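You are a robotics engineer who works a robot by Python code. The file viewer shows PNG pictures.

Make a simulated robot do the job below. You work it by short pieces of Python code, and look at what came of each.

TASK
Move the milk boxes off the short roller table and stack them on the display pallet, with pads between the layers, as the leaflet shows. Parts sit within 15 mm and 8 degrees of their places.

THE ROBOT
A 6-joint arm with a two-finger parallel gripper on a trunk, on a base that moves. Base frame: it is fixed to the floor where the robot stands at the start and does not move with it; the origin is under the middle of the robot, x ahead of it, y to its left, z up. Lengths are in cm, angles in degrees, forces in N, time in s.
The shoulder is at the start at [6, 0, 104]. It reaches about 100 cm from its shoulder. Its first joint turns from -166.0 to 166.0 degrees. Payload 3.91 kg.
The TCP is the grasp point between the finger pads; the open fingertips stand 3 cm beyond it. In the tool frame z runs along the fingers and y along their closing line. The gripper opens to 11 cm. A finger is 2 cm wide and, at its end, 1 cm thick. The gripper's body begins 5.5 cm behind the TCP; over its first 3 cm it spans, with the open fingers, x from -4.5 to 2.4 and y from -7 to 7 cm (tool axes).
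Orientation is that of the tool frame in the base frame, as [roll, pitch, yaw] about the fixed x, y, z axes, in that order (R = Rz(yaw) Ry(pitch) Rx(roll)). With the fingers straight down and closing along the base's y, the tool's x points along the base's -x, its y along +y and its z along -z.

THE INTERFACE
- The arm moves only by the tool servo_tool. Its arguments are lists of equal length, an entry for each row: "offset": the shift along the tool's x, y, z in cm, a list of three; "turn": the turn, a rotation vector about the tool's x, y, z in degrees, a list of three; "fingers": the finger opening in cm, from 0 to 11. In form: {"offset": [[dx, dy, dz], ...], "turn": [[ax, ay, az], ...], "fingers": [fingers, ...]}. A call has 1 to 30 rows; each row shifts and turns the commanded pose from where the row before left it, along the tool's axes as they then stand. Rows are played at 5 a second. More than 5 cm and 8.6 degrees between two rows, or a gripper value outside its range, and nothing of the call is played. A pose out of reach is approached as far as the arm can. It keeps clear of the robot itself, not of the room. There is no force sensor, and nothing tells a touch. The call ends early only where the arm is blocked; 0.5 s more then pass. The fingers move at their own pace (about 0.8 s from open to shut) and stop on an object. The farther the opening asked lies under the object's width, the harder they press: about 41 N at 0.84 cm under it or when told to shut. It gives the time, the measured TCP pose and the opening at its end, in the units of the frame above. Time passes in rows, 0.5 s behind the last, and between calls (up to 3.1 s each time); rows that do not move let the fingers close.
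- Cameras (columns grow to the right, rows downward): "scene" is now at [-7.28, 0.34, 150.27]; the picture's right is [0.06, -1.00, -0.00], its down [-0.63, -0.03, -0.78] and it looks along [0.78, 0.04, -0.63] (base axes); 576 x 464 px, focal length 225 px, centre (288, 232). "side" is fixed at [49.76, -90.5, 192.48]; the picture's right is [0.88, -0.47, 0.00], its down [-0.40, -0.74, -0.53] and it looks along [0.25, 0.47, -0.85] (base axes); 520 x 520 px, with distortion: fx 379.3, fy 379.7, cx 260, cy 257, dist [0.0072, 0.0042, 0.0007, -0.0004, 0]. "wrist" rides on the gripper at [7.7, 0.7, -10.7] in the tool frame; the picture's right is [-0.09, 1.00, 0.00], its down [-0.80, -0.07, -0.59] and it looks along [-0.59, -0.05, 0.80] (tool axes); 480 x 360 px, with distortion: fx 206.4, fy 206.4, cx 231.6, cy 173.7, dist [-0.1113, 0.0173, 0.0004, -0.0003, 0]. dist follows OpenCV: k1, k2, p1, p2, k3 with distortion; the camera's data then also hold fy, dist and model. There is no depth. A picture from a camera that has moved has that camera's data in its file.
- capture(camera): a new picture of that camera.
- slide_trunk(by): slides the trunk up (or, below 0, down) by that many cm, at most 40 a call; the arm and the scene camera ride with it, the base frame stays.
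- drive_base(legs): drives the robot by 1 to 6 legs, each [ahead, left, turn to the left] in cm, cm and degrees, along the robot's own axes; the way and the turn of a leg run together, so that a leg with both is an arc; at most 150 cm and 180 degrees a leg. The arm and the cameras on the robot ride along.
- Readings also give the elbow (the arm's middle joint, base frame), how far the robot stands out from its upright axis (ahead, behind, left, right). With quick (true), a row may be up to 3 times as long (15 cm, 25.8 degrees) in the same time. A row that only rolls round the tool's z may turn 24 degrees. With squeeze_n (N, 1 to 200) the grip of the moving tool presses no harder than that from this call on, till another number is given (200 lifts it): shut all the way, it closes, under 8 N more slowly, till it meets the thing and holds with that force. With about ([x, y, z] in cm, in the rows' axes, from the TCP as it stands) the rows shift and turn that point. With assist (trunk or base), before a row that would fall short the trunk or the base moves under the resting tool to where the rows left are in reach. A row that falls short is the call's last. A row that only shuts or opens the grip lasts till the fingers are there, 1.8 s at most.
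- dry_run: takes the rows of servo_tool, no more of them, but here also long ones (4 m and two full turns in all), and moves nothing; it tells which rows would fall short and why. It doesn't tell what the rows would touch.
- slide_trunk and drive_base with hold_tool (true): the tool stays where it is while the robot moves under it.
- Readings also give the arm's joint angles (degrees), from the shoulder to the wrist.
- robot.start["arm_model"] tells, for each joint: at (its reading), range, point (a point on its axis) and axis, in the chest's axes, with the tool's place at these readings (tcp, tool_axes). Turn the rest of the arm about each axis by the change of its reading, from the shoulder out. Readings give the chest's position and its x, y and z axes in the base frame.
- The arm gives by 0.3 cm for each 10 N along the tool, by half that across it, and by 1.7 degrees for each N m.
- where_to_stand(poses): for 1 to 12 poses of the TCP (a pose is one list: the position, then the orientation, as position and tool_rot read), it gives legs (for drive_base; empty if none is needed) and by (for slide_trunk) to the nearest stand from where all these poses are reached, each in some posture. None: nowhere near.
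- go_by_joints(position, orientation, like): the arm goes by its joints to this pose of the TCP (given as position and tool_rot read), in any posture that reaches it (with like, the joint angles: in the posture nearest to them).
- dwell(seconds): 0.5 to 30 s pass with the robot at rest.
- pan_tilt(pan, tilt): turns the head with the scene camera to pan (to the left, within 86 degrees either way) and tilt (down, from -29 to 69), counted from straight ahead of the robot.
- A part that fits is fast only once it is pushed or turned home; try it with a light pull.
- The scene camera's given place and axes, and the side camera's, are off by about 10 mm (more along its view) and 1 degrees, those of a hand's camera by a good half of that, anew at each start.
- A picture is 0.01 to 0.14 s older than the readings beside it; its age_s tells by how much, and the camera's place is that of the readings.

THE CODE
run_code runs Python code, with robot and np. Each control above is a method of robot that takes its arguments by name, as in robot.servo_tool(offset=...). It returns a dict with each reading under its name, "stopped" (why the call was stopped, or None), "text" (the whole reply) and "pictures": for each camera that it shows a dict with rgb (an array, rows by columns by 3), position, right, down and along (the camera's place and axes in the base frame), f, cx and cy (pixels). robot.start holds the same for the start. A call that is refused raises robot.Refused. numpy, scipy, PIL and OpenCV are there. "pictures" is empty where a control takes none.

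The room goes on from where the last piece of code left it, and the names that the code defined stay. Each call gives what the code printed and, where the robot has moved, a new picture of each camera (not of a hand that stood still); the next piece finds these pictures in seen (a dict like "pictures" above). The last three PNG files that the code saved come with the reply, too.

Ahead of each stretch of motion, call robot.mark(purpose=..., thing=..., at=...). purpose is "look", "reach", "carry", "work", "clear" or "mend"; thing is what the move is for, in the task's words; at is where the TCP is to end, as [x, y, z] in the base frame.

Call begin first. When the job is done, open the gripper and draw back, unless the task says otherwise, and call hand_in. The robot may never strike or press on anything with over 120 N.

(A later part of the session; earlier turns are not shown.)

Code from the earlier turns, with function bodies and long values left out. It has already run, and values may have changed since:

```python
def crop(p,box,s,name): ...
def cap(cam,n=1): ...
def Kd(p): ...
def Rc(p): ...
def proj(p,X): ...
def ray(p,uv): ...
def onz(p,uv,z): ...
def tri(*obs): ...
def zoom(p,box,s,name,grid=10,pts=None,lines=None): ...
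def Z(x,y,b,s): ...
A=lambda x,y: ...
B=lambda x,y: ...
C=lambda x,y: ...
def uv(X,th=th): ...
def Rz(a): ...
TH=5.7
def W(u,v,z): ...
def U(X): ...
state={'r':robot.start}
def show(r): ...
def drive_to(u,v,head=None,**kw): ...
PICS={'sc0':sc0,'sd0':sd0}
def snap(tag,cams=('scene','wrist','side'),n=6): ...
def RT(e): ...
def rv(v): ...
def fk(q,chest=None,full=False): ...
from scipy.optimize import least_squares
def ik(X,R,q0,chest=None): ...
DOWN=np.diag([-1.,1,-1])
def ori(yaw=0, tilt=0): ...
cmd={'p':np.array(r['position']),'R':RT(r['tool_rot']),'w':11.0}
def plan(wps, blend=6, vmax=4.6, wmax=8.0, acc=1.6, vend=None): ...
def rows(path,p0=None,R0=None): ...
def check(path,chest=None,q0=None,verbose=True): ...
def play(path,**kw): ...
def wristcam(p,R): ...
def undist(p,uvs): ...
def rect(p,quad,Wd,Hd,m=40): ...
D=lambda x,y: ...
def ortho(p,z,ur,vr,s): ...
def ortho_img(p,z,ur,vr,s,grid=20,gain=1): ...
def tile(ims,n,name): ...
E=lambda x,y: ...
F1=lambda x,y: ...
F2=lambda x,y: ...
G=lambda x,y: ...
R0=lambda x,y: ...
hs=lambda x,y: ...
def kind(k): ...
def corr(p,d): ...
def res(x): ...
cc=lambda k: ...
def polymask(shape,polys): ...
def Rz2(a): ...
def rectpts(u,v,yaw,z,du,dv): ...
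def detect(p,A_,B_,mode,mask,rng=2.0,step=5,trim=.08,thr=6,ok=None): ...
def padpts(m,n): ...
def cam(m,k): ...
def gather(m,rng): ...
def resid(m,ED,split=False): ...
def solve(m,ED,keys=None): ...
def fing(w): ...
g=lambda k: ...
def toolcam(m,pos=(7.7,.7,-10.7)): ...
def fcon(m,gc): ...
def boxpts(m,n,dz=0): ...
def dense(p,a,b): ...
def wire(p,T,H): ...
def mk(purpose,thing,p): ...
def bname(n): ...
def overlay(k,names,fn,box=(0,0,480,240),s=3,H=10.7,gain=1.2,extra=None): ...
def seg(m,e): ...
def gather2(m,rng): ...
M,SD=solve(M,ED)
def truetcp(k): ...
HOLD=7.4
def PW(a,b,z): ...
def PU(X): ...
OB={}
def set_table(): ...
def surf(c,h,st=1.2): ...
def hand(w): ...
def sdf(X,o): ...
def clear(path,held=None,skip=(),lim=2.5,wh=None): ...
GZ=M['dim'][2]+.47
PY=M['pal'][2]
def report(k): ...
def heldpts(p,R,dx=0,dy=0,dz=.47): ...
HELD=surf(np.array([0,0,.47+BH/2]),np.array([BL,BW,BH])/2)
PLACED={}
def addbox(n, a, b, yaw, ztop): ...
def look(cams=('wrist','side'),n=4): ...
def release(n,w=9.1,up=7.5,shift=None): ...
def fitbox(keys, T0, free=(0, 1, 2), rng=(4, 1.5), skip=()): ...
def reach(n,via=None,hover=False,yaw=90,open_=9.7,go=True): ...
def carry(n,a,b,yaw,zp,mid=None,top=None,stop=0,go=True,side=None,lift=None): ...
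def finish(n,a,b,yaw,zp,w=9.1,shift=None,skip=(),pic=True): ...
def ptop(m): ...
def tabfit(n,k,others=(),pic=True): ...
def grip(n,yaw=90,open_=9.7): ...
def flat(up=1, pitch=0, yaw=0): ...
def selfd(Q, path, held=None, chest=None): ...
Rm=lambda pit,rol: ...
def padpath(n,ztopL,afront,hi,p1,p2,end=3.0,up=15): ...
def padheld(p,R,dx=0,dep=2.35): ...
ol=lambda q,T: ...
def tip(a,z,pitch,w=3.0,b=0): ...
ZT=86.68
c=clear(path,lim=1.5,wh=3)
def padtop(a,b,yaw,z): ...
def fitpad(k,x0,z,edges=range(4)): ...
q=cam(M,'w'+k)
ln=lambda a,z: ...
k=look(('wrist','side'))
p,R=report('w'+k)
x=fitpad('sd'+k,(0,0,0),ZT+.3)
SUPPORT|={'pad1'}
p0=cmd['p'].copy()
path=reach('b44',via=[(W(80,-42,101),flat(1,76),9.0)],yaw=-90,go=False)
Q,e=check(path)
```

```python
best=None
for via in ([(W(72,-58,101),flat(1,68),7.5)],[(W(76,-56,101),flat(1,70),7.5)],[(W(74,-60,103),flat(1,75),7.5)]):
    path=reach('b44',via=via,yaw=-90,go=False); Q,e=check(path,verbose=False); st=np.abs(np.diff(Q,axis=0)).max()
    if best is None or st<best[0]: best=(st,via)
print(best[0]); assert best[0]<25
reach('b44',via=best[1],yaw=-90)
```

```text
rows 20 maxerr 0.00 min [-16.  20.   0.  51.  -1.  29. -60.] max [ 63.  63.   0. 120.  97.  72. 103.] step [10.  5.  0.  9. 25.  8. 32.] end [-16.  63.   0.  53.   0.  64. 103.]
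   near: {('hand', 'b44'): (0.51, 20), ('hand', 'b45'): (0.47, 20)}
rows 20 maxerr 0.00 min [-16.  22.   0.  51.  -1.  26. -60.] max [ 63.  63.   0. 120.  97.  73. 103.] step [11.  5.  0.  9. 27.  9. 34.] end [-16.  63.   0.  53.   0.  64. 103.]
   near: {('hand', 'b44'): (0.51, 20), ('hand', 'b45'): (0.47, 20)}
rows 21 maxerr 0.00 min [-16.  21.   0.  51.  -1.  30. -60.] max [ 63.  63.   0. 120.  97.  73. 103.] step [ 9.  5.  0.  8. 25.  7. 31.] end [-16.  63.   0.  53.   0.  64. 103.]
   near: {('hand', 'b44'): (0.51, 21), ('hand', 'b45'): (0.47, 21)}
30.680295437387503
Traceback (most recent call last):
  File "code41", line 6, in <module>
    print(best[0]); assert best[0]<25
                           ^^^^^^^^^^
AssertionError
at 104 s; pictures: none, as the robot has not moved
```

```python
via=[(W(68,-59,99),flat(1,62),7,2.6),(W(78,-52,101),flat(1,82),9,4.0)]
path=reach('b44',via=via,yaw=-90,go=False); Q,e=check(path,verbose=False); assert np.abs(np.diff(Q,axis=0)).max()<25
reach('b44',via=via,yaw=-90)
ZP2=98.72
def carry2(n,a,b,yaw,zp,side=(0,2.0),over=4.5,mid=None,go=True,lift=None,stop=0,lead=None):
    # low carry: lift clear of the table's boxes, glide in just above the layer below, sink the last few cm
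    p0=cmd['p'].copy(); tgt=PW(a,b,zp); R=ori(PY+yaw); q=PW(a+side[0],b+side[1],zp+over+1.5)
    wps=[(np.r_[p0[:2],lift or max(GZ+16.5,zp+over)],cmd['R'],HOLD)]+(mid or [])+[(q,R,HOLD),(tgt+[0,0,3.0+stop],R,HOLD,2.6),(tgt+[0,0,1.0+stop],R,HOLD,1.6)]
    if not stop: wps+=[(tgt,R,HOLD,.9)]
    path=plan(wps,blend=[4.5]+[6]*len(mid or [])+[3,1]+([] if stop else [.4]),vend=.2); Q,e=check(path); c=clear(path,HELD,wh=8.6)
    if not go: return path
    assert e<.05 and all(d[0]>.15 or (k_[0]=='held' and k_[1] in SUPPORT) for k_,d in c.items())
    mk('carry',bname(n),tgt); play(path)
path=carry2('b44',10.05,-10.2,-90,ZP2,go=False)
```

```text
rows 23 maxerr 0.00 min [-16.  19.   0.  51.  -0.  30. -60.] max [ 63.  63.   0. 120.  97.  73. 103.] step [ 7.  5.  0.  8. 13.  6. 17.] end [-16.  63.   0.  53.   0.  64. 103.]
   near: {('hand', 'b44'): (0.51, 23), ('hand', 'b45'): (0.47, 23)}
rows 23 maxerr 0.00 min [-16.  19.   0.  51.  -0.  30. -60.] max [ 63.  63.   0. 120.  97.  73. 103.] step [ 7.  5.  0.  8. 13.  6. 17.] end [-16.  63.   0.  53.   0.  64. 103.]
   near: {('hand', 'b44'): (0.51, 23), ('hand', 'b45'): (0.47, 23)}
t 110.0 pos [103.17, -14.64, 87.36] uvz [101.21 -24.81  87.36] rot [-179.9, 0.0, 97.8] w 8.61 q [-15.6, 62.3, 0.0, 53.8, 0.1, 64.0, 103.3] base [33.11, -33.09, 5.5] stopped None
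   err uvz [-0.05  0.2  -0.04] rot [-0.    0.1  -0.17] chest z 104.01
rows 19 maxerr 0.00 min [-16.  47.   0.  45.   0.  64.  65.] max [ 24.  62.   0.  55.   0.  82. 103.] step [4. 3. 0. 3. 0. 5. 4.] end [24. 56.  0. 47.  0. 77. 65.]
   near: {('hand', 'b45'): (1.18, 2), ('held', 'b34'): (1.35, 3), ('held', 'b45'): (2.08, 4), ('held', 'rollers'): (0.2, 1), ('held', 'pb41'): (0.32, 19), ('held', 'pb42'): (0.32, 19), ('held', 'pad1'): (-0.03, 19), ('held', 'pb32'): (1.35, 19)}
at 110 s; pictures: scene, wrist, side
```

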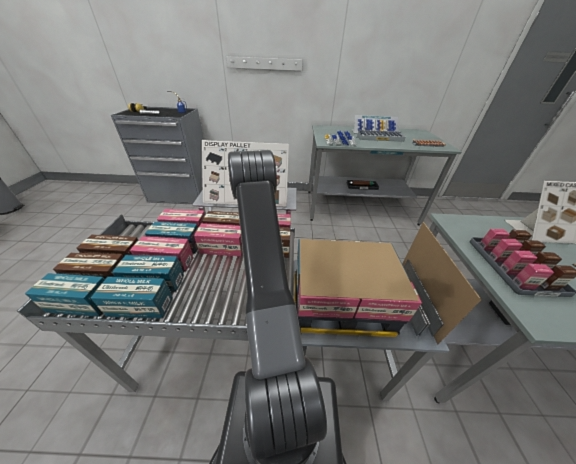

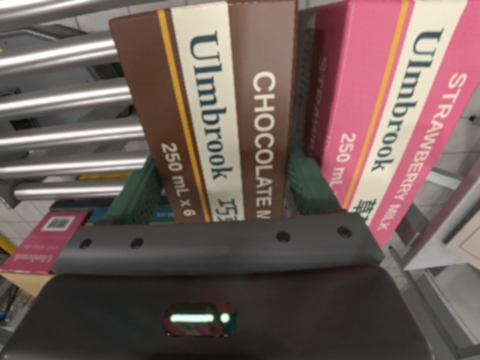

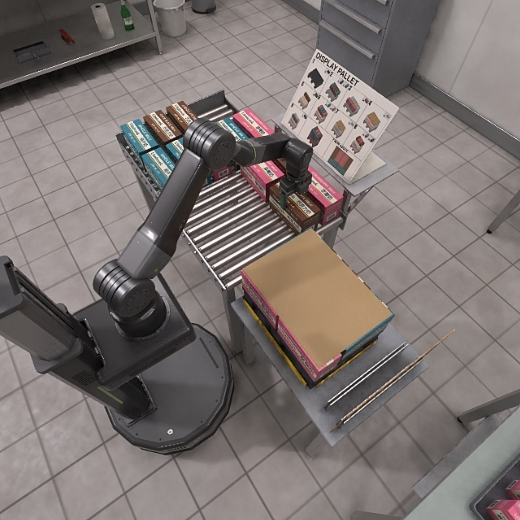

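```python
k=look(('wrist','side')); p,R=report('w'+k)
a,b,z=PU(W(M['b44'][0],M['b44'][1],M['dim'][2])); x,T=fitbox(['w'+k],np.array([a,b,90+M['b44'][2]-PY,z]),free=(0,1,2),rng=(12,3,1.5))
c=PW(x[0],x[1],z); print('in hand',R.T@(c-p))
xs,Ts=fitbox(['sd'+k],np.array([a,b,90+M['b44'][2]-PY,z]),free=(0,1,2),rng=(1.5,1.5))
a,b,z=PU(W(M['b45'][0],M['b45'][1],M['dim'][2])); x5,T5=fitbox(['w'+k],np.array([a,b,90+M['b45'][2]-PY,z]),free=(0,1,2),rng=(8,3,1.5))
q=cam(M,'w'+k); overlay('w'+k,['b44','b45'],'a.png',extra=ol(q,T)+ol(q,T5))
```

```text
w19 tcp-cmd [ 0.    0.37 -0.14] rot [ 0.01  0.18 -0.2 ] pallet frame [17.68 34.24 87.26]
   fit [17.69 33.65 90.99 86.93] d [ 0.03 -0.21 -0.22  0.  ] [('w19', 0, 20, 0.2), ('w19', 1, 12, -0.0), ('w19', 2, 22, 0.1)]
in hand [-0.58  0.01  0.33]
   fit [17.71 33.62 90.72 86.93] d [ 0.04 -0.25 -0.5   0.  ] [('sd19', 0, 6, -0.1), ('sd19', 1, 2, 0.1), ('sd19', 2, 5, -0.1), ('sd19', 3, 3, 0.0)]
   fit [28.54 33.8  91.16 86.93] d [0.01 0.   0.59 0.  ] [('w19', 0, 17, -0.1), ('w19', 2, 28, -0.1)]
at 110 s; pictures: a.png
```

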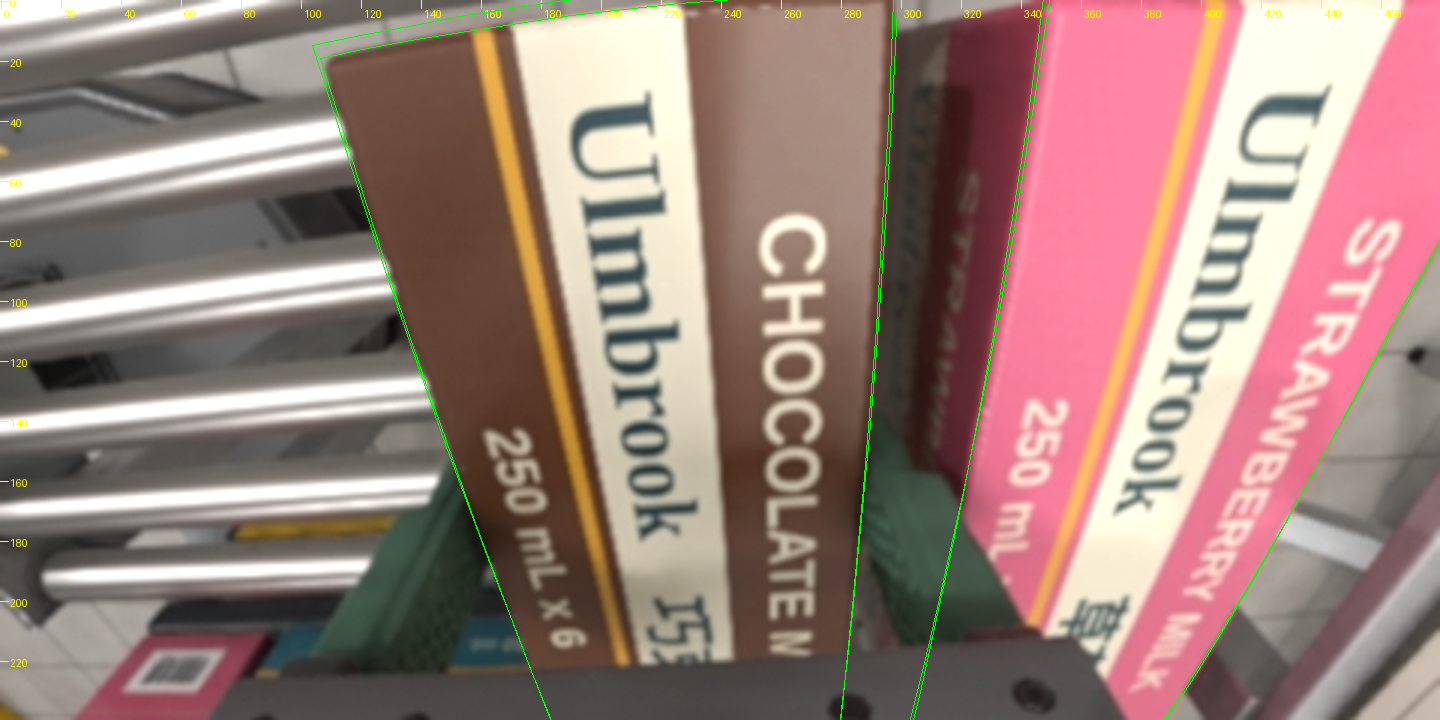

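```python
carry2('b44',10.15,-9.62,-90,ZP2-.1); k=look(('wrist',),2); report('w'+k)
```

```text
rows 19 maxerr 0.00 min [-16.  47.   0.  46.   0.  64.  65.] max [ 24.  62.   0.  55.   0.  82. 103.] step [4. 3. 0. 3. 0. 5. 4.] end [24. 56.  0. 48.  0. 77. 65.]
   near: {('hand', 'b45'): (1.18, 2), ('held', 'b34'): (1.35, 3), ('held', 'b45'): (2.08, 4), ('held', 'rollers'): (0.19, 1), ('held', 'pb41'): (0.22, 19), ('held', 'pb42'): (0.22, 19), ('held', 'pb32'): (0.76, 19), ('held', 'pad1'): (-0.13, 19)}
t 114.3 pos [100.96, -58.88, 98.61] uvz [ 94.61 -68.62  98.61] rot [-179.7, -0.1, 96.8] w 8.61 q [23.1, 55.5, 0.0, 47.6, 0.0, 76.9, 65.5] base [33.11, -33.09, 5.5] stopped None
   err uvz [ 0.07  0.02 -0.01] rot [0.09 0.3  0.05] chest z 103.88
w20 tcp-cmd [ 0.24  0.04 -0.08] rot [0.02 0.24 0.15] pallet frame [10.39 -9.58 98.54]
at 114 s; pictures: scene, wrist, side
```

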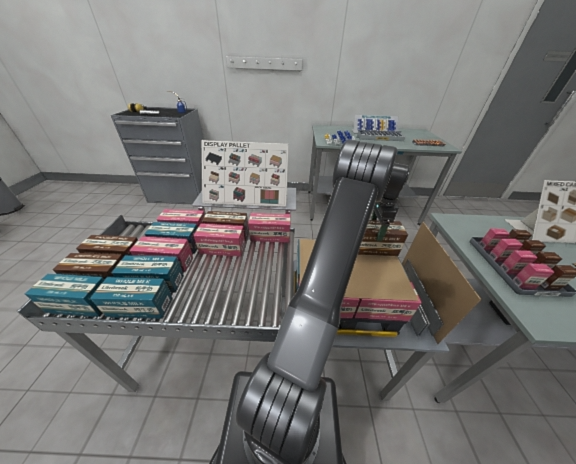

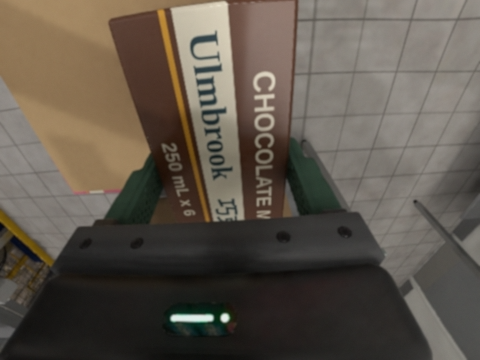

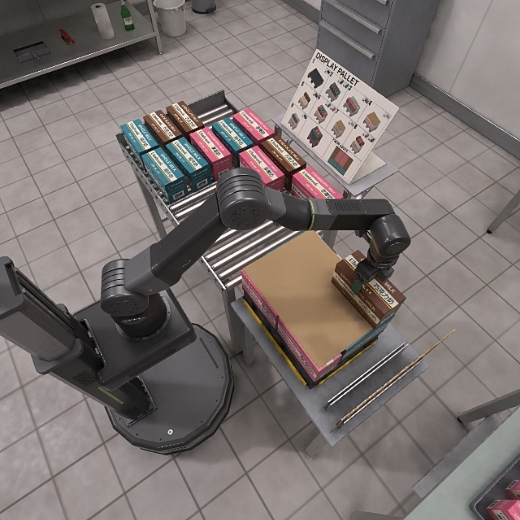

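```python
addbox('b44',10.39,-10.16,90,98.22)
mk('clear',bname('b44'),cmd['p']+[0,0,8])
play([(cmd['p'],cmd['R'],9.7)])
z0=state['r']['chest position'][2]; r=robot.slide_trunk(by=8.0); state['r']=r; show(r); print(r['text'])
cmd['p']=cmd['p']+[0,0,8.0]; k=look(); p,R=report('w'+k)
x,T=fitbox(['w'+k],PLACED['b44'],free=(0,1,2,3)); overlay('w'+k,[],'a.png',extra=ol(cam(M,'w'+k),T),s=2.2)
```

```text
t 115.6 pos [100.76, -58.85, 98.5] uvz [ 94.42 -68.57  98.5 ] rot [-179.7, -0.1, 96.8] w 9.7 q [23.2, 55.6, 0.0, 47.9, 0.0, 76.7, 65.4] base [33.11, -33.1, 5.5] stopped None
   err uvz [-0.12  0.06 -0.12] rot [0.09 0.3  0.05] chest z 103.94
t 117.1 pos [100.76, -58.74, 106.38] uvz [ 94.43 -68.46 106.38] rot [-179.6, -0.1, 96.8] w 9.7 q [23.1, 55.6, 0.0, 47.9, 0.0, 76.6, 65.5] base [33.11, -33.09, 5.5] stopped None
time_s: 117.1
position: [100.76, -58.74, 106.38]
tool_rot: [-179.6, -0.1, 96.8]
width: 9.7
joint angles: [23.1, 55.6, 0.0, 47.9, 0.0, 76.6, 65.5]
elbow: [70.36, -42.46, 140.05]
trunk travel left (down, up): [-53.5, 0.5]
robot x, y, heading: [33.11, -33.09, 5.5]
stands out: [72.2, 28.0, 28.0, 36.9]
chest position: [33.45, -33.12, 112.0]
chest axes: [[0.9954, 0.0956, -0.0018], [-0.0956, 0.9954, 0.0011], [0.0019, -0.0009, 1.0]]
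head pan, tilt: [3.2, 39.0]
w21 tcp-cmd [-0.13  0.16 -0.3 ] rot [0.03 0.38 0.05] pallet frame [ 10.03  -9.46 106.32]
   fit [ 10.2  -10.05  90.18  98.14] d [-0.19  0.11  0.18 -0.08] [('w21', 0, 25, 0.1), ('w21', 1, 15, -0.1), ('w21', 2, 25, 0.1), ('w21', 3, 9, -0.3)]
at 117 s; pictures: scene, wrist, side, a.png
```

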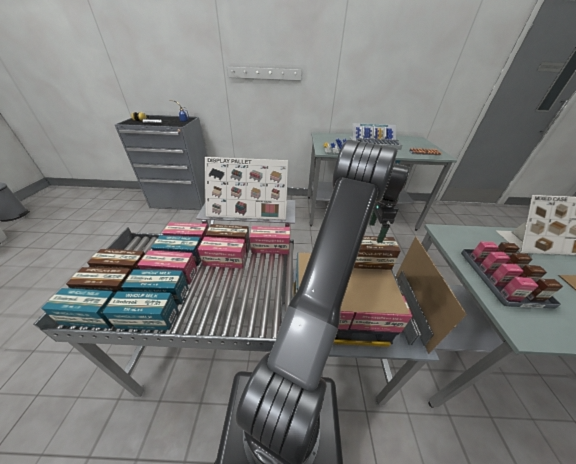

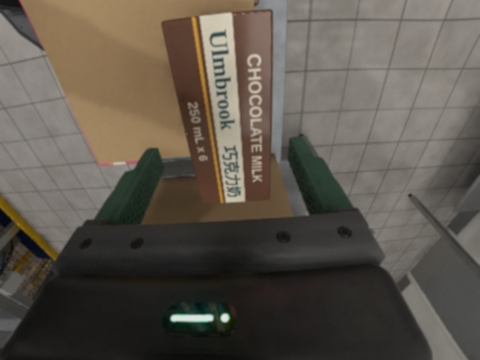

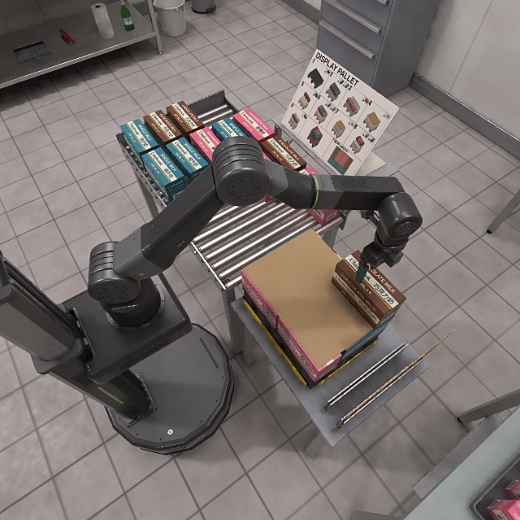

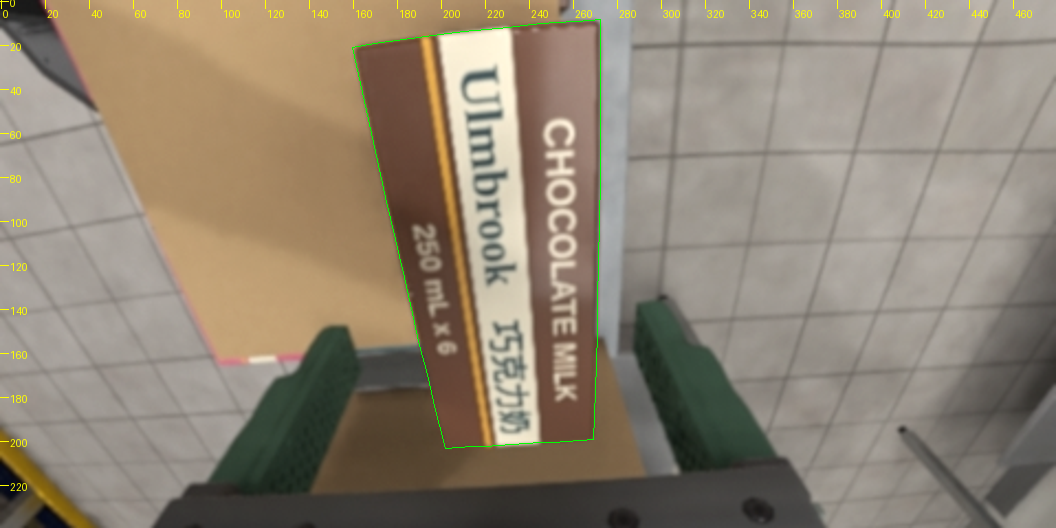

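```python
addbox('b44',10.2,-10.05,90.1,98.17)
def moved_base(u,v):
    b0=np.array(state['r']['robot x, y, heading']); r=drive_to(u,v,head=b0[2]); b1=np.array(r['robot x, y, heading'])
    Rr=Rz(b1[2]-b0[2]); cmd['p']=Rr@(cmd['p']-np.r_[b0[:2],0])+np.r_[b1[:2],0]; cmd['R']=Rr@cmd['R']
    print('base uv',U(np.r_[b1[:2],0]),'reading-cmd',U(np.array(r['position'])-cmd['p'])); assert not r['stopped']
mk('reach',bname('b35'),W(M['b35'][0],M['b35'][1],GZ))
moved_base(37.0,-11.5); k=look(('wrist','side','scene')); p,R=report('w'+k)
x,T=fitbox(['w'+k],PLACED['b44'],free=(0,1,2)); 
overlay('w'+k,['b45'],'a.png',extra=ol(cam(M,'w'+k),ptop('b44'))+ol(cam(M,'w'+k),padtop(0,0,0,ZT+.3)),s=2.6)
```

```text
t 119.3 pos [105.58, -33.38, 106.45] uvz [101.74 -43.7  106.45] rot [-179.7, -0.1, 96.8] w 9.7 q [23.1, 55.6, 0.0, 47.9, 0.0, 76.7, 65.5] base [37.82, -7.62, 5.7] stopped None
time_s: 119.3
position: [105.58, -33.38, 106.45]
tool_rot: [-179.7, -0.1, 96.8]
width: 9.7
joint angles: [23.1, 55.6, 0.0, 47.9, 0.0, 76.7, 65.5]
elbow: [74.99, -16.92, 140.52]
trunk travel left (down, up): [-53.5, 0.5]
robot x, y, heading: [37.82, -7.62, 5.7]
stands out: [72.2, 28.0, 28.0, 36.9]
chest position: [38.27, -7.84, 111.9]
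chest axes: [[0.9954, 0.0961, -0.0018], [-0.0961, 0.9954, 0.0009], [0.0019, -0.0008, 1.0]]
head pan, tilt: [3.2, 39.0]
base uv [ 36.88 -11.34   0.  ] reading-cmd [-0.13 -0.17 -0.17]
w22 tcp-cmd [-0.07 -0.26 -0.19] rot [ 0.03  0.3  -0.12] pallet frame [ 17.87  15.09 106.43]
   fit [ 10.2  -10.05  90.1   98.17] d [0. 0. 0. 0.] []
at 119 s; pictures: scene, wrist, side, a.png
```

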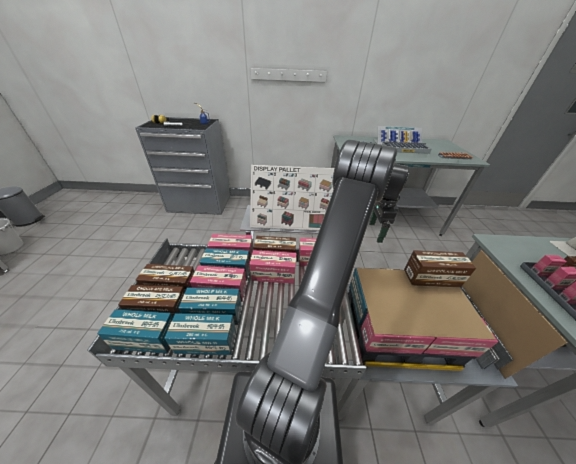

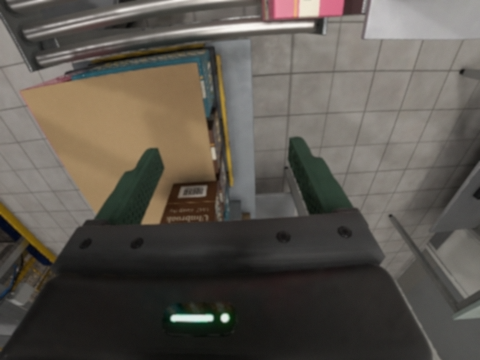

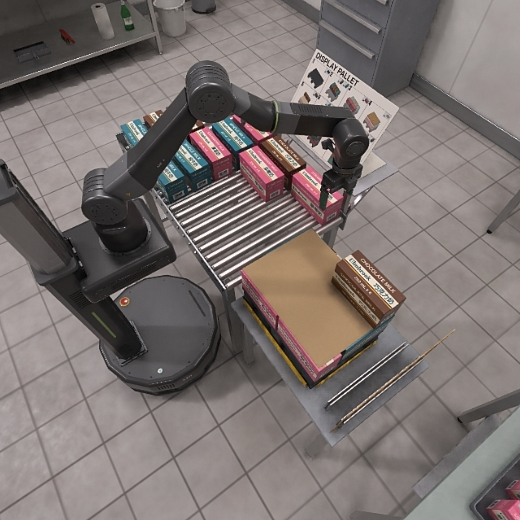

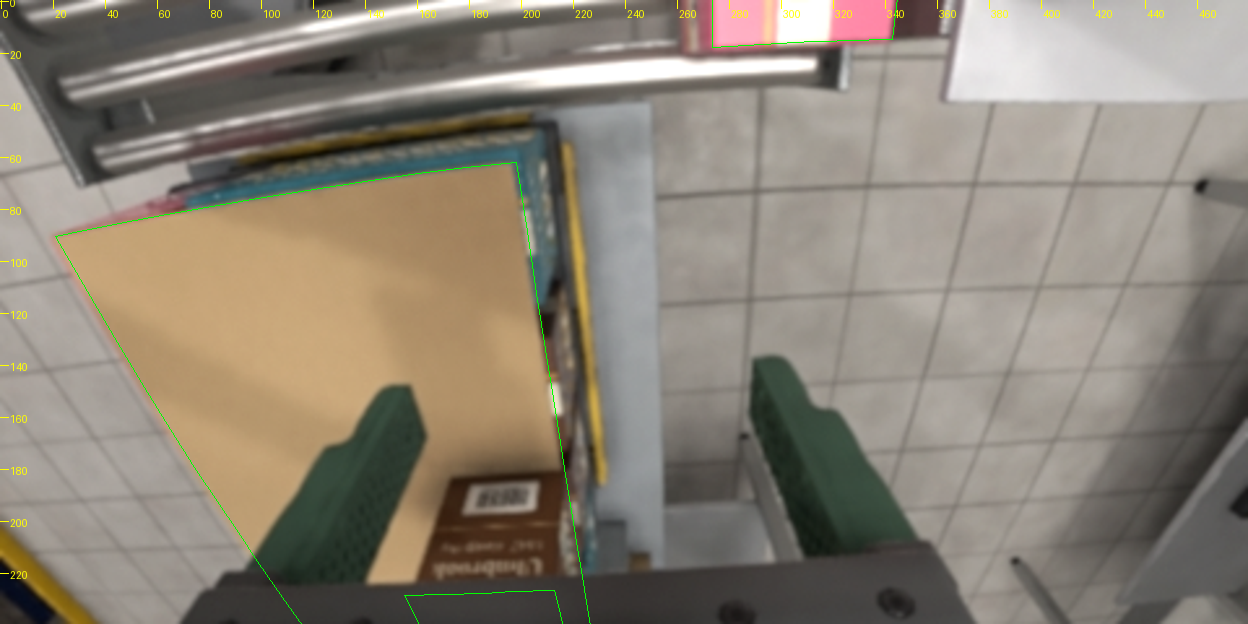

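```python
cmd['p']=cmd['p']+W(-.03,-.2,0); cmd['R']=Rz(-.15)@cmd['R']
ims=[]
zoom(PICS['sc1'],(185,180,305,220),10,'a.png',grid=10)
zoom(PICS['sd0'],(255,100,400,220),8,'b.png',grid=10)
zoom(PICS['w22'],(300,0,480,70),7,'c.png',grid=10)
```

```text
at 119 s; pictures: a.png, b.png, c.png
```

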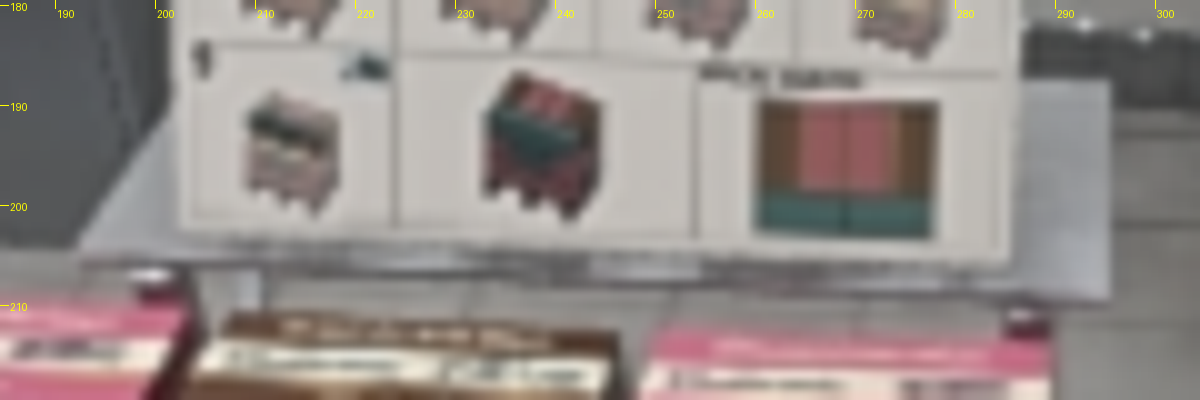

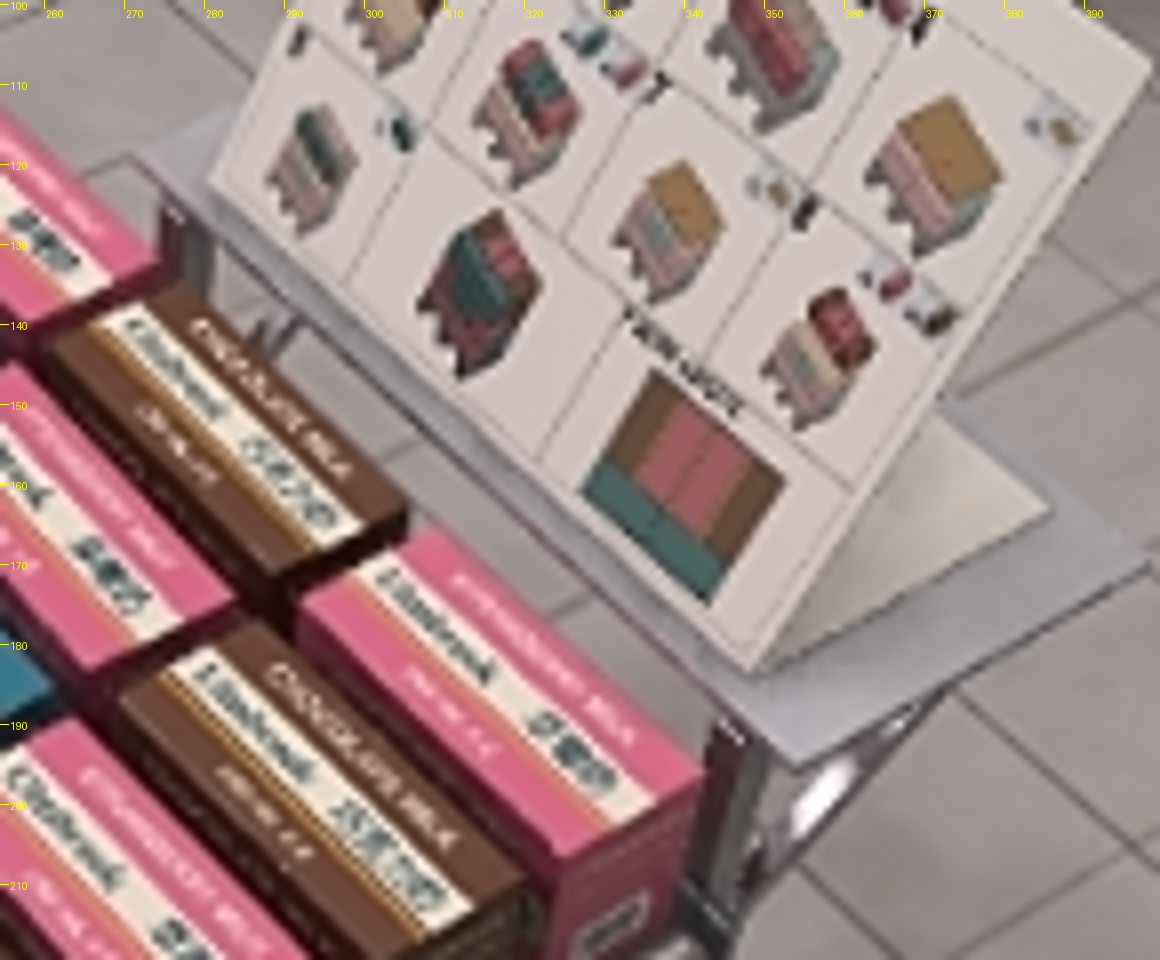

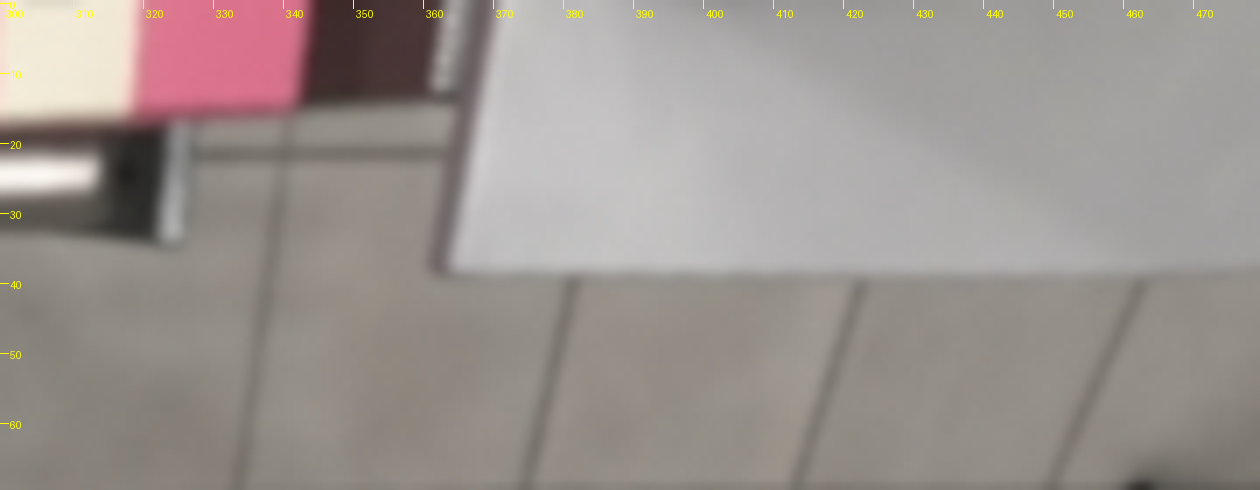

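```python
a=tri((cam(M,'sc1'),Z(1110,295,(185,180),10)),(cam(M,'sd0'),Z(800,763,(255,100),8)),(cam(M,'w22'),Z(447,272,(300,0),7)))
b=tri((cam(M,'sc1'),Z(68,256,(185,180),10)),(cam(M,'sd0'),Z(133,154,(255,100),8)))
print(U(a[0]),a[1],U(b[0]),b[1]); print([U(M['x_'+n]) for n in('lBL','lBR','lTR','lTL')])
ua,ub=U(a[0]),U(b[0]); um=(ua+ub)/2
OB['shelf']=(W(um[0]+10,um[1],um[2]-.3),Rz(TH+1.05),np.array([10,abs(ua[1]-ub[1])/2,.35]))
Lc=np.array([M['x_'+n] for n in('lBL','lBR','lTR','lTL')]); d=U(Lc[2:].mean(0)-Lc[:2].mean(0))
OB['leaflet']=(Lc.mean(0)+W(.3,0,0),Rz(TH+1.05)@rv([0,np.degrees(np.arctan2(d[0],d[2])),0]),np.array([.3,21.2,15]))
try: path=reach('b35',yaw=-90,go=False)
except AssertionError: print('tight')
```

```text
[119.34 -37.26  88.36] [np.float64(0.11659794494697315), np.float64(0.12242174225917123), np.float64(0.15484408975631175)] [118.8   15.19  87.71] [np.float64(0.07993771511107699), np.float64(0.07993771511108708)]
[array([119.92,   9.88,  88.89]), array([120.75, -32.24,  89.06]), array([135.5 , -31.94, 115.07]), array([134.49,   9.94, 115.04])]
rows 16 maxerr 0.00 min [-12.  54.   0.  47.  -0.  61.  66.] max [ 23.  72.   0.  56.   0.  77. 102.] step [4. 2. 0. 3. 0. 2. 4.] end [-12.  72.   0.  47.  -0.  61. 102.]
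   near: {('hand', 'b34'): (0.47, 16), ('hand', 'b35'): (0.51, 16), ('hand', 'shelf'): (0.79, 16), ('hand', 'leaflet'): (2.07, 15)}
at 119 s; pictures: none, as the robot has not moved
```

```python
reach('b35',yaw=-90,hover=True); k=look(); p,R=report('w'+k); tabfit('b35',k,('b34',))
```

```text
rows 12 maxerr 0.00 min [-12.  55.   0.  47.  -0.  65.  66.] max [ 23.  67.   0.  57.   0.  77. 102.] step [4. 2. 0. 3. 0. 2. 4.] end [-12.  67.   0.  47.  -0.  66. 102.]
   near: {}
t 122.7 pos [111.15, 7.38, 94.02] uvz [111.33  -3.7   94.02] rot [-179.6, 0.1, 95.9] w 9.7 q [-12.1, 66.4, 0.0, 47.4, 0.0, 66.5, 101.7] base [37.82, -7.6, 5.7] stopped None
   err uvz [-0.34 -0.16  0.02] rot [-0.1  0.4  0. ] chest z 112.07
w23 tcp-cmd [-0.35 -0.16 -0.05] rot [-0.16  0.5  -0.04] pallet frame [28.13 55.   93.95]
b35   fit [28.3  54.97 89.06 86.93] d [-0.18 -0.18 -0.09  0.  ] [('w23', 0, 26, 0.2), ('w23', 1, 6, -0.1), ('w23', 2, 27, 0.2), ('w23', 3, 9, -0.2)]
b34   fit [17.48 55.   88.47 86.93] d [-0.27 -0.13  0.14  0.  ] [('w23', 0, 23, 0.3), ('w23', 1, 13, 0.1), ('w23', 2, 22, 0.3), ('w23', 3, 3, 0.5)]
at 123 s; pictures: scene, wrist, side, a.png
```

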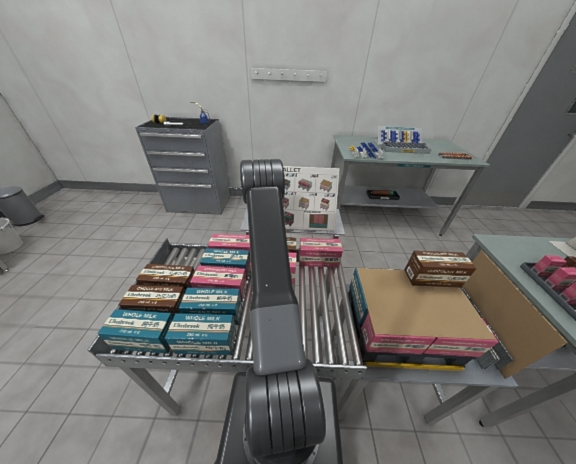

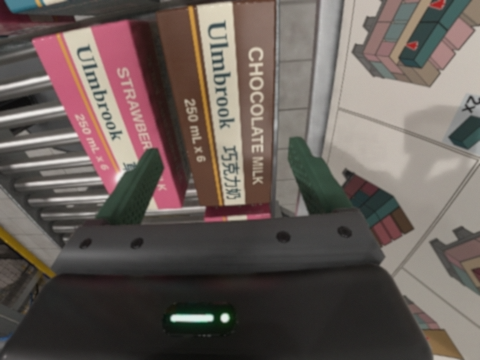

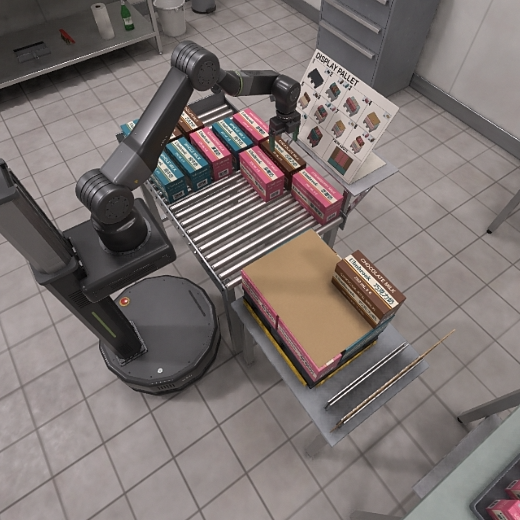

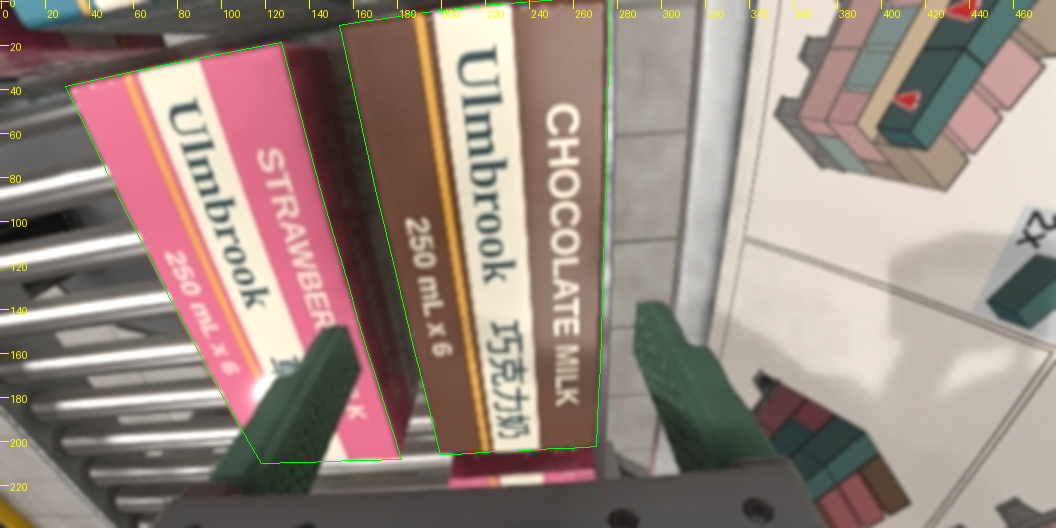

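```python
def resync(dp,dr=(0,0,0)): cmd['p']=cmd['p']+W(*dp); cmd['R']=rv(W(*dr))@cmd['R']
resync((-.27,-.18,0),(0,.3,0))
def inhand(n):
    k=look(('wrist',),3); p,R=report('w'+k)
    a,b,z=PU(W(M[n][0],M[n][1],M['dim'][2])); x,T=fitbox(['w'+k],np.array([a,b,90+M[n][2]-PY,z]),free=(0,1,2),rng=(8,3,1.5))
    d=R.T@(PW(x[0],x[1],z)-p); print('   in hand',d); return d
def aim(a,b,yaw,d):
    o=Rz(PY+yaw)@DOWN@[d[0],0,0]; o=Rz(-PY)@o; return a-o[0],b-o[1]
grip('b35',yaw=-90); d=inhand('b35'); print(aim(10.15,10.15,-90,d))
path=carry2('b35',*aim(10.15,10.15,-90,d),-90,98.17+d[2]-.05,side=(0,2.5),go=False)
```

```text
near: {('hand', 'b34'): (0.47, 5), ('hand', 'b35'): (0.51, 5), ('hand', 'shelf'): (0.97, 5), ('hand', 'leaflet'): (2.25, 5)}
t 124.8 pos [111.44, 7.39, 87.17] uvz [111.62  -3.71  87.17] rot [-180.0, 0.3, 95.9] w 8.59 q [-12.1, 72.1, 0.0, 47.2, -0.2, 60.7, 101.8] base [37.82, -7.61, 5.7] stopped None
   err uvz [ 0.12 -0.   -0.23] rot [-0.3  -0.    0.09] chest z 112.07
w24 tcp-cmd [-0.    0.12 -0.23] rot [-0.16  0.04  0.09] pallet frame [28.3  55.1  87.17]
   fit [28.28 54.98 88.86 86.93] d [-0.03  0.   -0.2   0.  ] [('w24', 0, 22, 0.9), ('w24', 2, 23, 0.6)]
   in hand [-0.12 -0.02  0.24]
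(np.float64(10.15), np.float64(10.269434342295186))
rows 20 maxerr 0.00 min [-12.  49.   0.  46.  -0.  61.  58.] max [ 30.  72.   0.  65.   0.  74. 102.] step [4. 3. 0. 4. 0. 4. 4.] end [30. 57.  0. 61.  0. 63. 58.]
   near: {('hand', 'b34'): (1.13, 2), ('hand', 'shelf'): (1.52, 1), ('held', 'b25'): (1.73, 3), ('held', 'b34'): (2.05, 4), ('held', 'b45'): (1.37, 4), ('held', 'rollers'): (0.19, 1), ('held', 'pb44'): (0.61, 18), ('held', 'pad1'): (-0.03, 20), ('held', 'pb42'): (1.21, 20), ('held', 'pb32'): (-0.04, 20), ('held', 'pb33'): (-0.04, 20)}
at 125 s; pictures: scene, wrist, side
```

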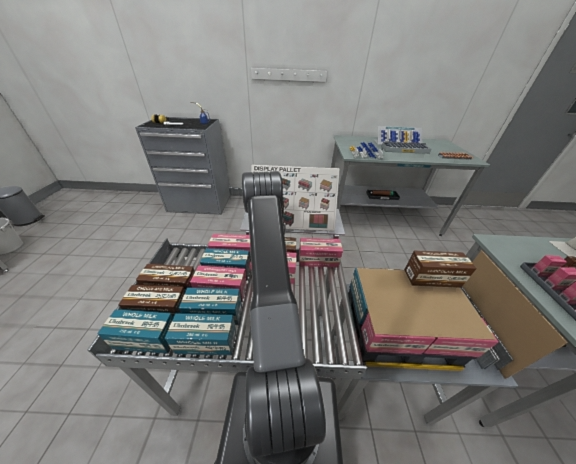

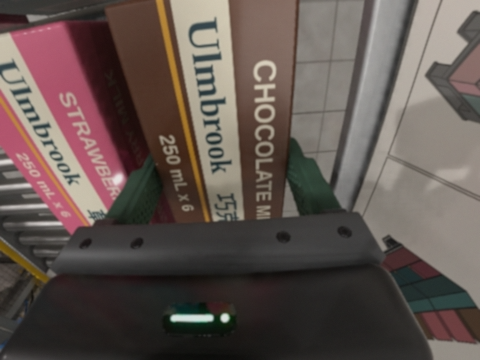

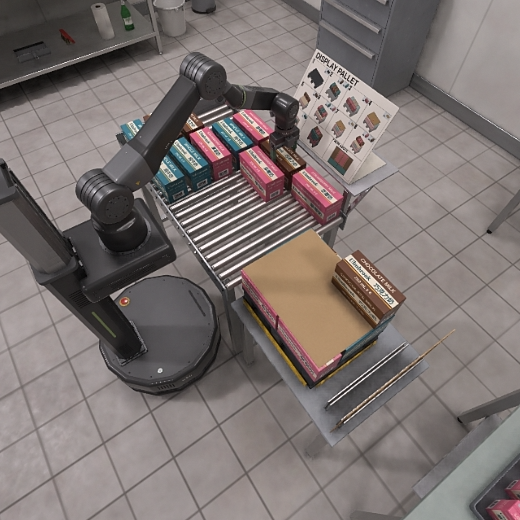

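```python
resync((0,0,-.15)); SUPPORT|={'p'+n for n in('b41','b42','b32','b33','b43','b31')}
carry2('b35',10.15,10.3,-90,98.47,side=(0,2.5))
k=finish('b35',10.15,10.2,90,98.64,w=9.7)
```

```text
rows 20 maxerr 0.00 min [-12.  49.   0.  46.  -0.  61.  58.] max [ 30.  72.   0.  65.   0.  74. 102.] step [4. 3. 0. 4. 0. 4. 4.] end [30. 57.  0. 61.  0. 63. 58.]
   near: {('hand', 'b34'): (1.09, 1), ('hand', 'shelf'): (1.52, 1), ('held', 'b25'): (1.73, 3), ('held', 'b34'): (2.05, 4), ('held', 'b45'): (1.37, 4), ('held', 'rollers'): (0.04, 1), ('held', 'pb44'): (0.64, 18), ('held', 'pad1'): (-0.02, 20), ('held', 'pb42'): (1.25, 20), ('held', 'pb32'): (0.07, 20), ('held', 'pb33'): (0.07, 20)}
t 129.1 pos [98.82, -39.27, 98.83] uvz [ 94.43 -48.89  98.83] rot [-179.9, 0.0, 96.9] w 8.59 q [30.0, 56.1, 0.0, 60.8, 0.0, 63.0, 58.6] base [37.82, -7.6, 5.7] stopped None
   err uvz [ 0.26 -0.18  0.36] rot [-0.    0.1   0.15] chest z 111.99
t 131.8 pos [98.5, -39.19, 105.99] uvz [ 94.12 -48.78 105.99] rot [-179.9, -0.1, 96.9] w 9.69 q [29.9, 50.9, 0.0, 57.8, 0.0, 71.3, 58.7] base [37.82, -7.6, 5.7] stopped None
   err uvz [-0.05 -0.06  0.02] rot [0.1  0.1  0.15] chest z 112.06
w25 tcp-cmd [0.11 0.13 0.04] rot [0.02 0.17 0.06] pallet frame [ 10.26  10.43 106.01]
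   fit [10.35 10.25 89.82 98.17] d [ 0.2   0.05 -0.18  0.  ] [('w25', 0, 26, 0.0), ('w25', 1, 13, -0.1), ('w25', 2, 26, 0.0), ('w25', 3, 9, -1.1)]
at 132 s; pictures: scene, wrist, side, a.png
```

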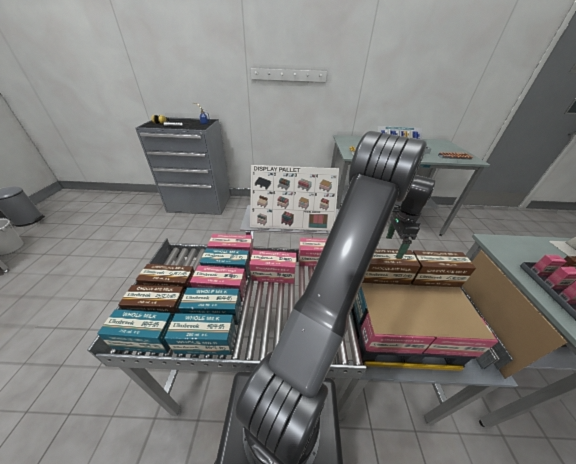

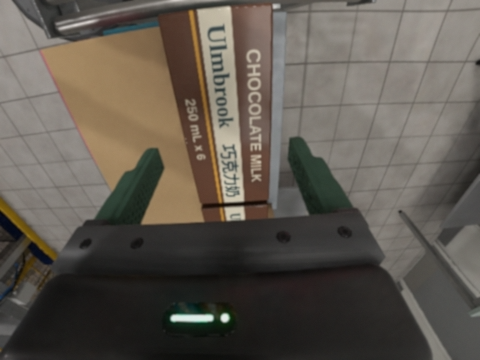

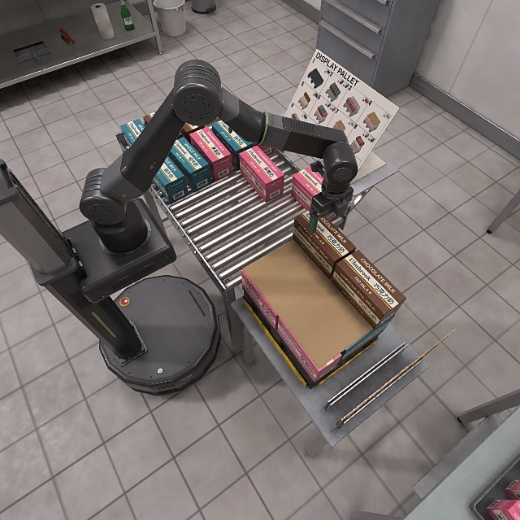

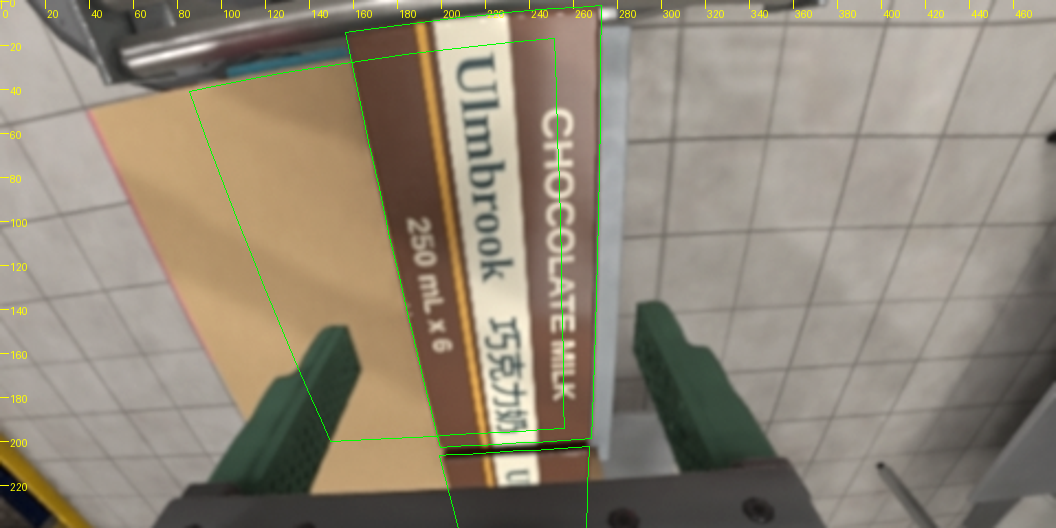

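```python
reach('b25',yaw=-90,hover=True,via=[(W(98,-30,105),ori(-89),9.7)]); k=look(); p,R=report('w'+k); tabfit('b25',k,('b24','b23'))
```

```text
rows 18 maxerr 0.00 min [-29.  46.   0.  30.  -0.  61.  59.] max [ 30.  75.   0.  71.   0.  76. 117.] step [4. 4. 0. 7. 0. 3. 4.] end [-29.  75.   0.  30.  -0.  76. 117.]
   near: {}
t 136.3 pos [108.89, 28.81, 94.14] uvz [111.21  17.85  94.14] rot [-179.9, 0.0, 97.4] w 9.69 q [-28.5, 74.1, 0.0, 30.2, 0.0, 75.6, 116.6] base [37.82, -7.6, 5.7] stopped None
   err uvz [-0.14  0.03  0.14] rot [-0.    0.1   0.06] chest z 111.89
w26 tcp-cmd [-0.02  0.04  0.03] rot [-0.02  0.08  0.06] pallet frame [28.54 76.55 94.03]
b25   fit [28.43 76.48 90.42 86.93] d [-0.12 -0.03 -0.17  0.  ] [('w26', 0, 26, -0.2), ('w26', 1, 9, -0.1), ('w26', 2, 27, -0.2), ('w26', 3, 9, -1.2)]
b24   fit [17.6  76.46 89.53 86.93] d [-0.16 -0.07  0.47  0.  ] [('w26', 0, 24, 0.2), ('w26', 1, 13, -0.0), ('w26', 2, 21, 0.2), ('w26', 3, 2, -1.6)]
b23   fit [ 6.8  76.17 88.13 86.93] d [-0.27 -0.31 -0.13  0.  ] [('w26', 0, 9, -0.6), ('w26', 2, 25, -0.3), ('w26', 3, 5, 0.0)]
at 136 s; pictures: scene, wrist, side, a.png
```

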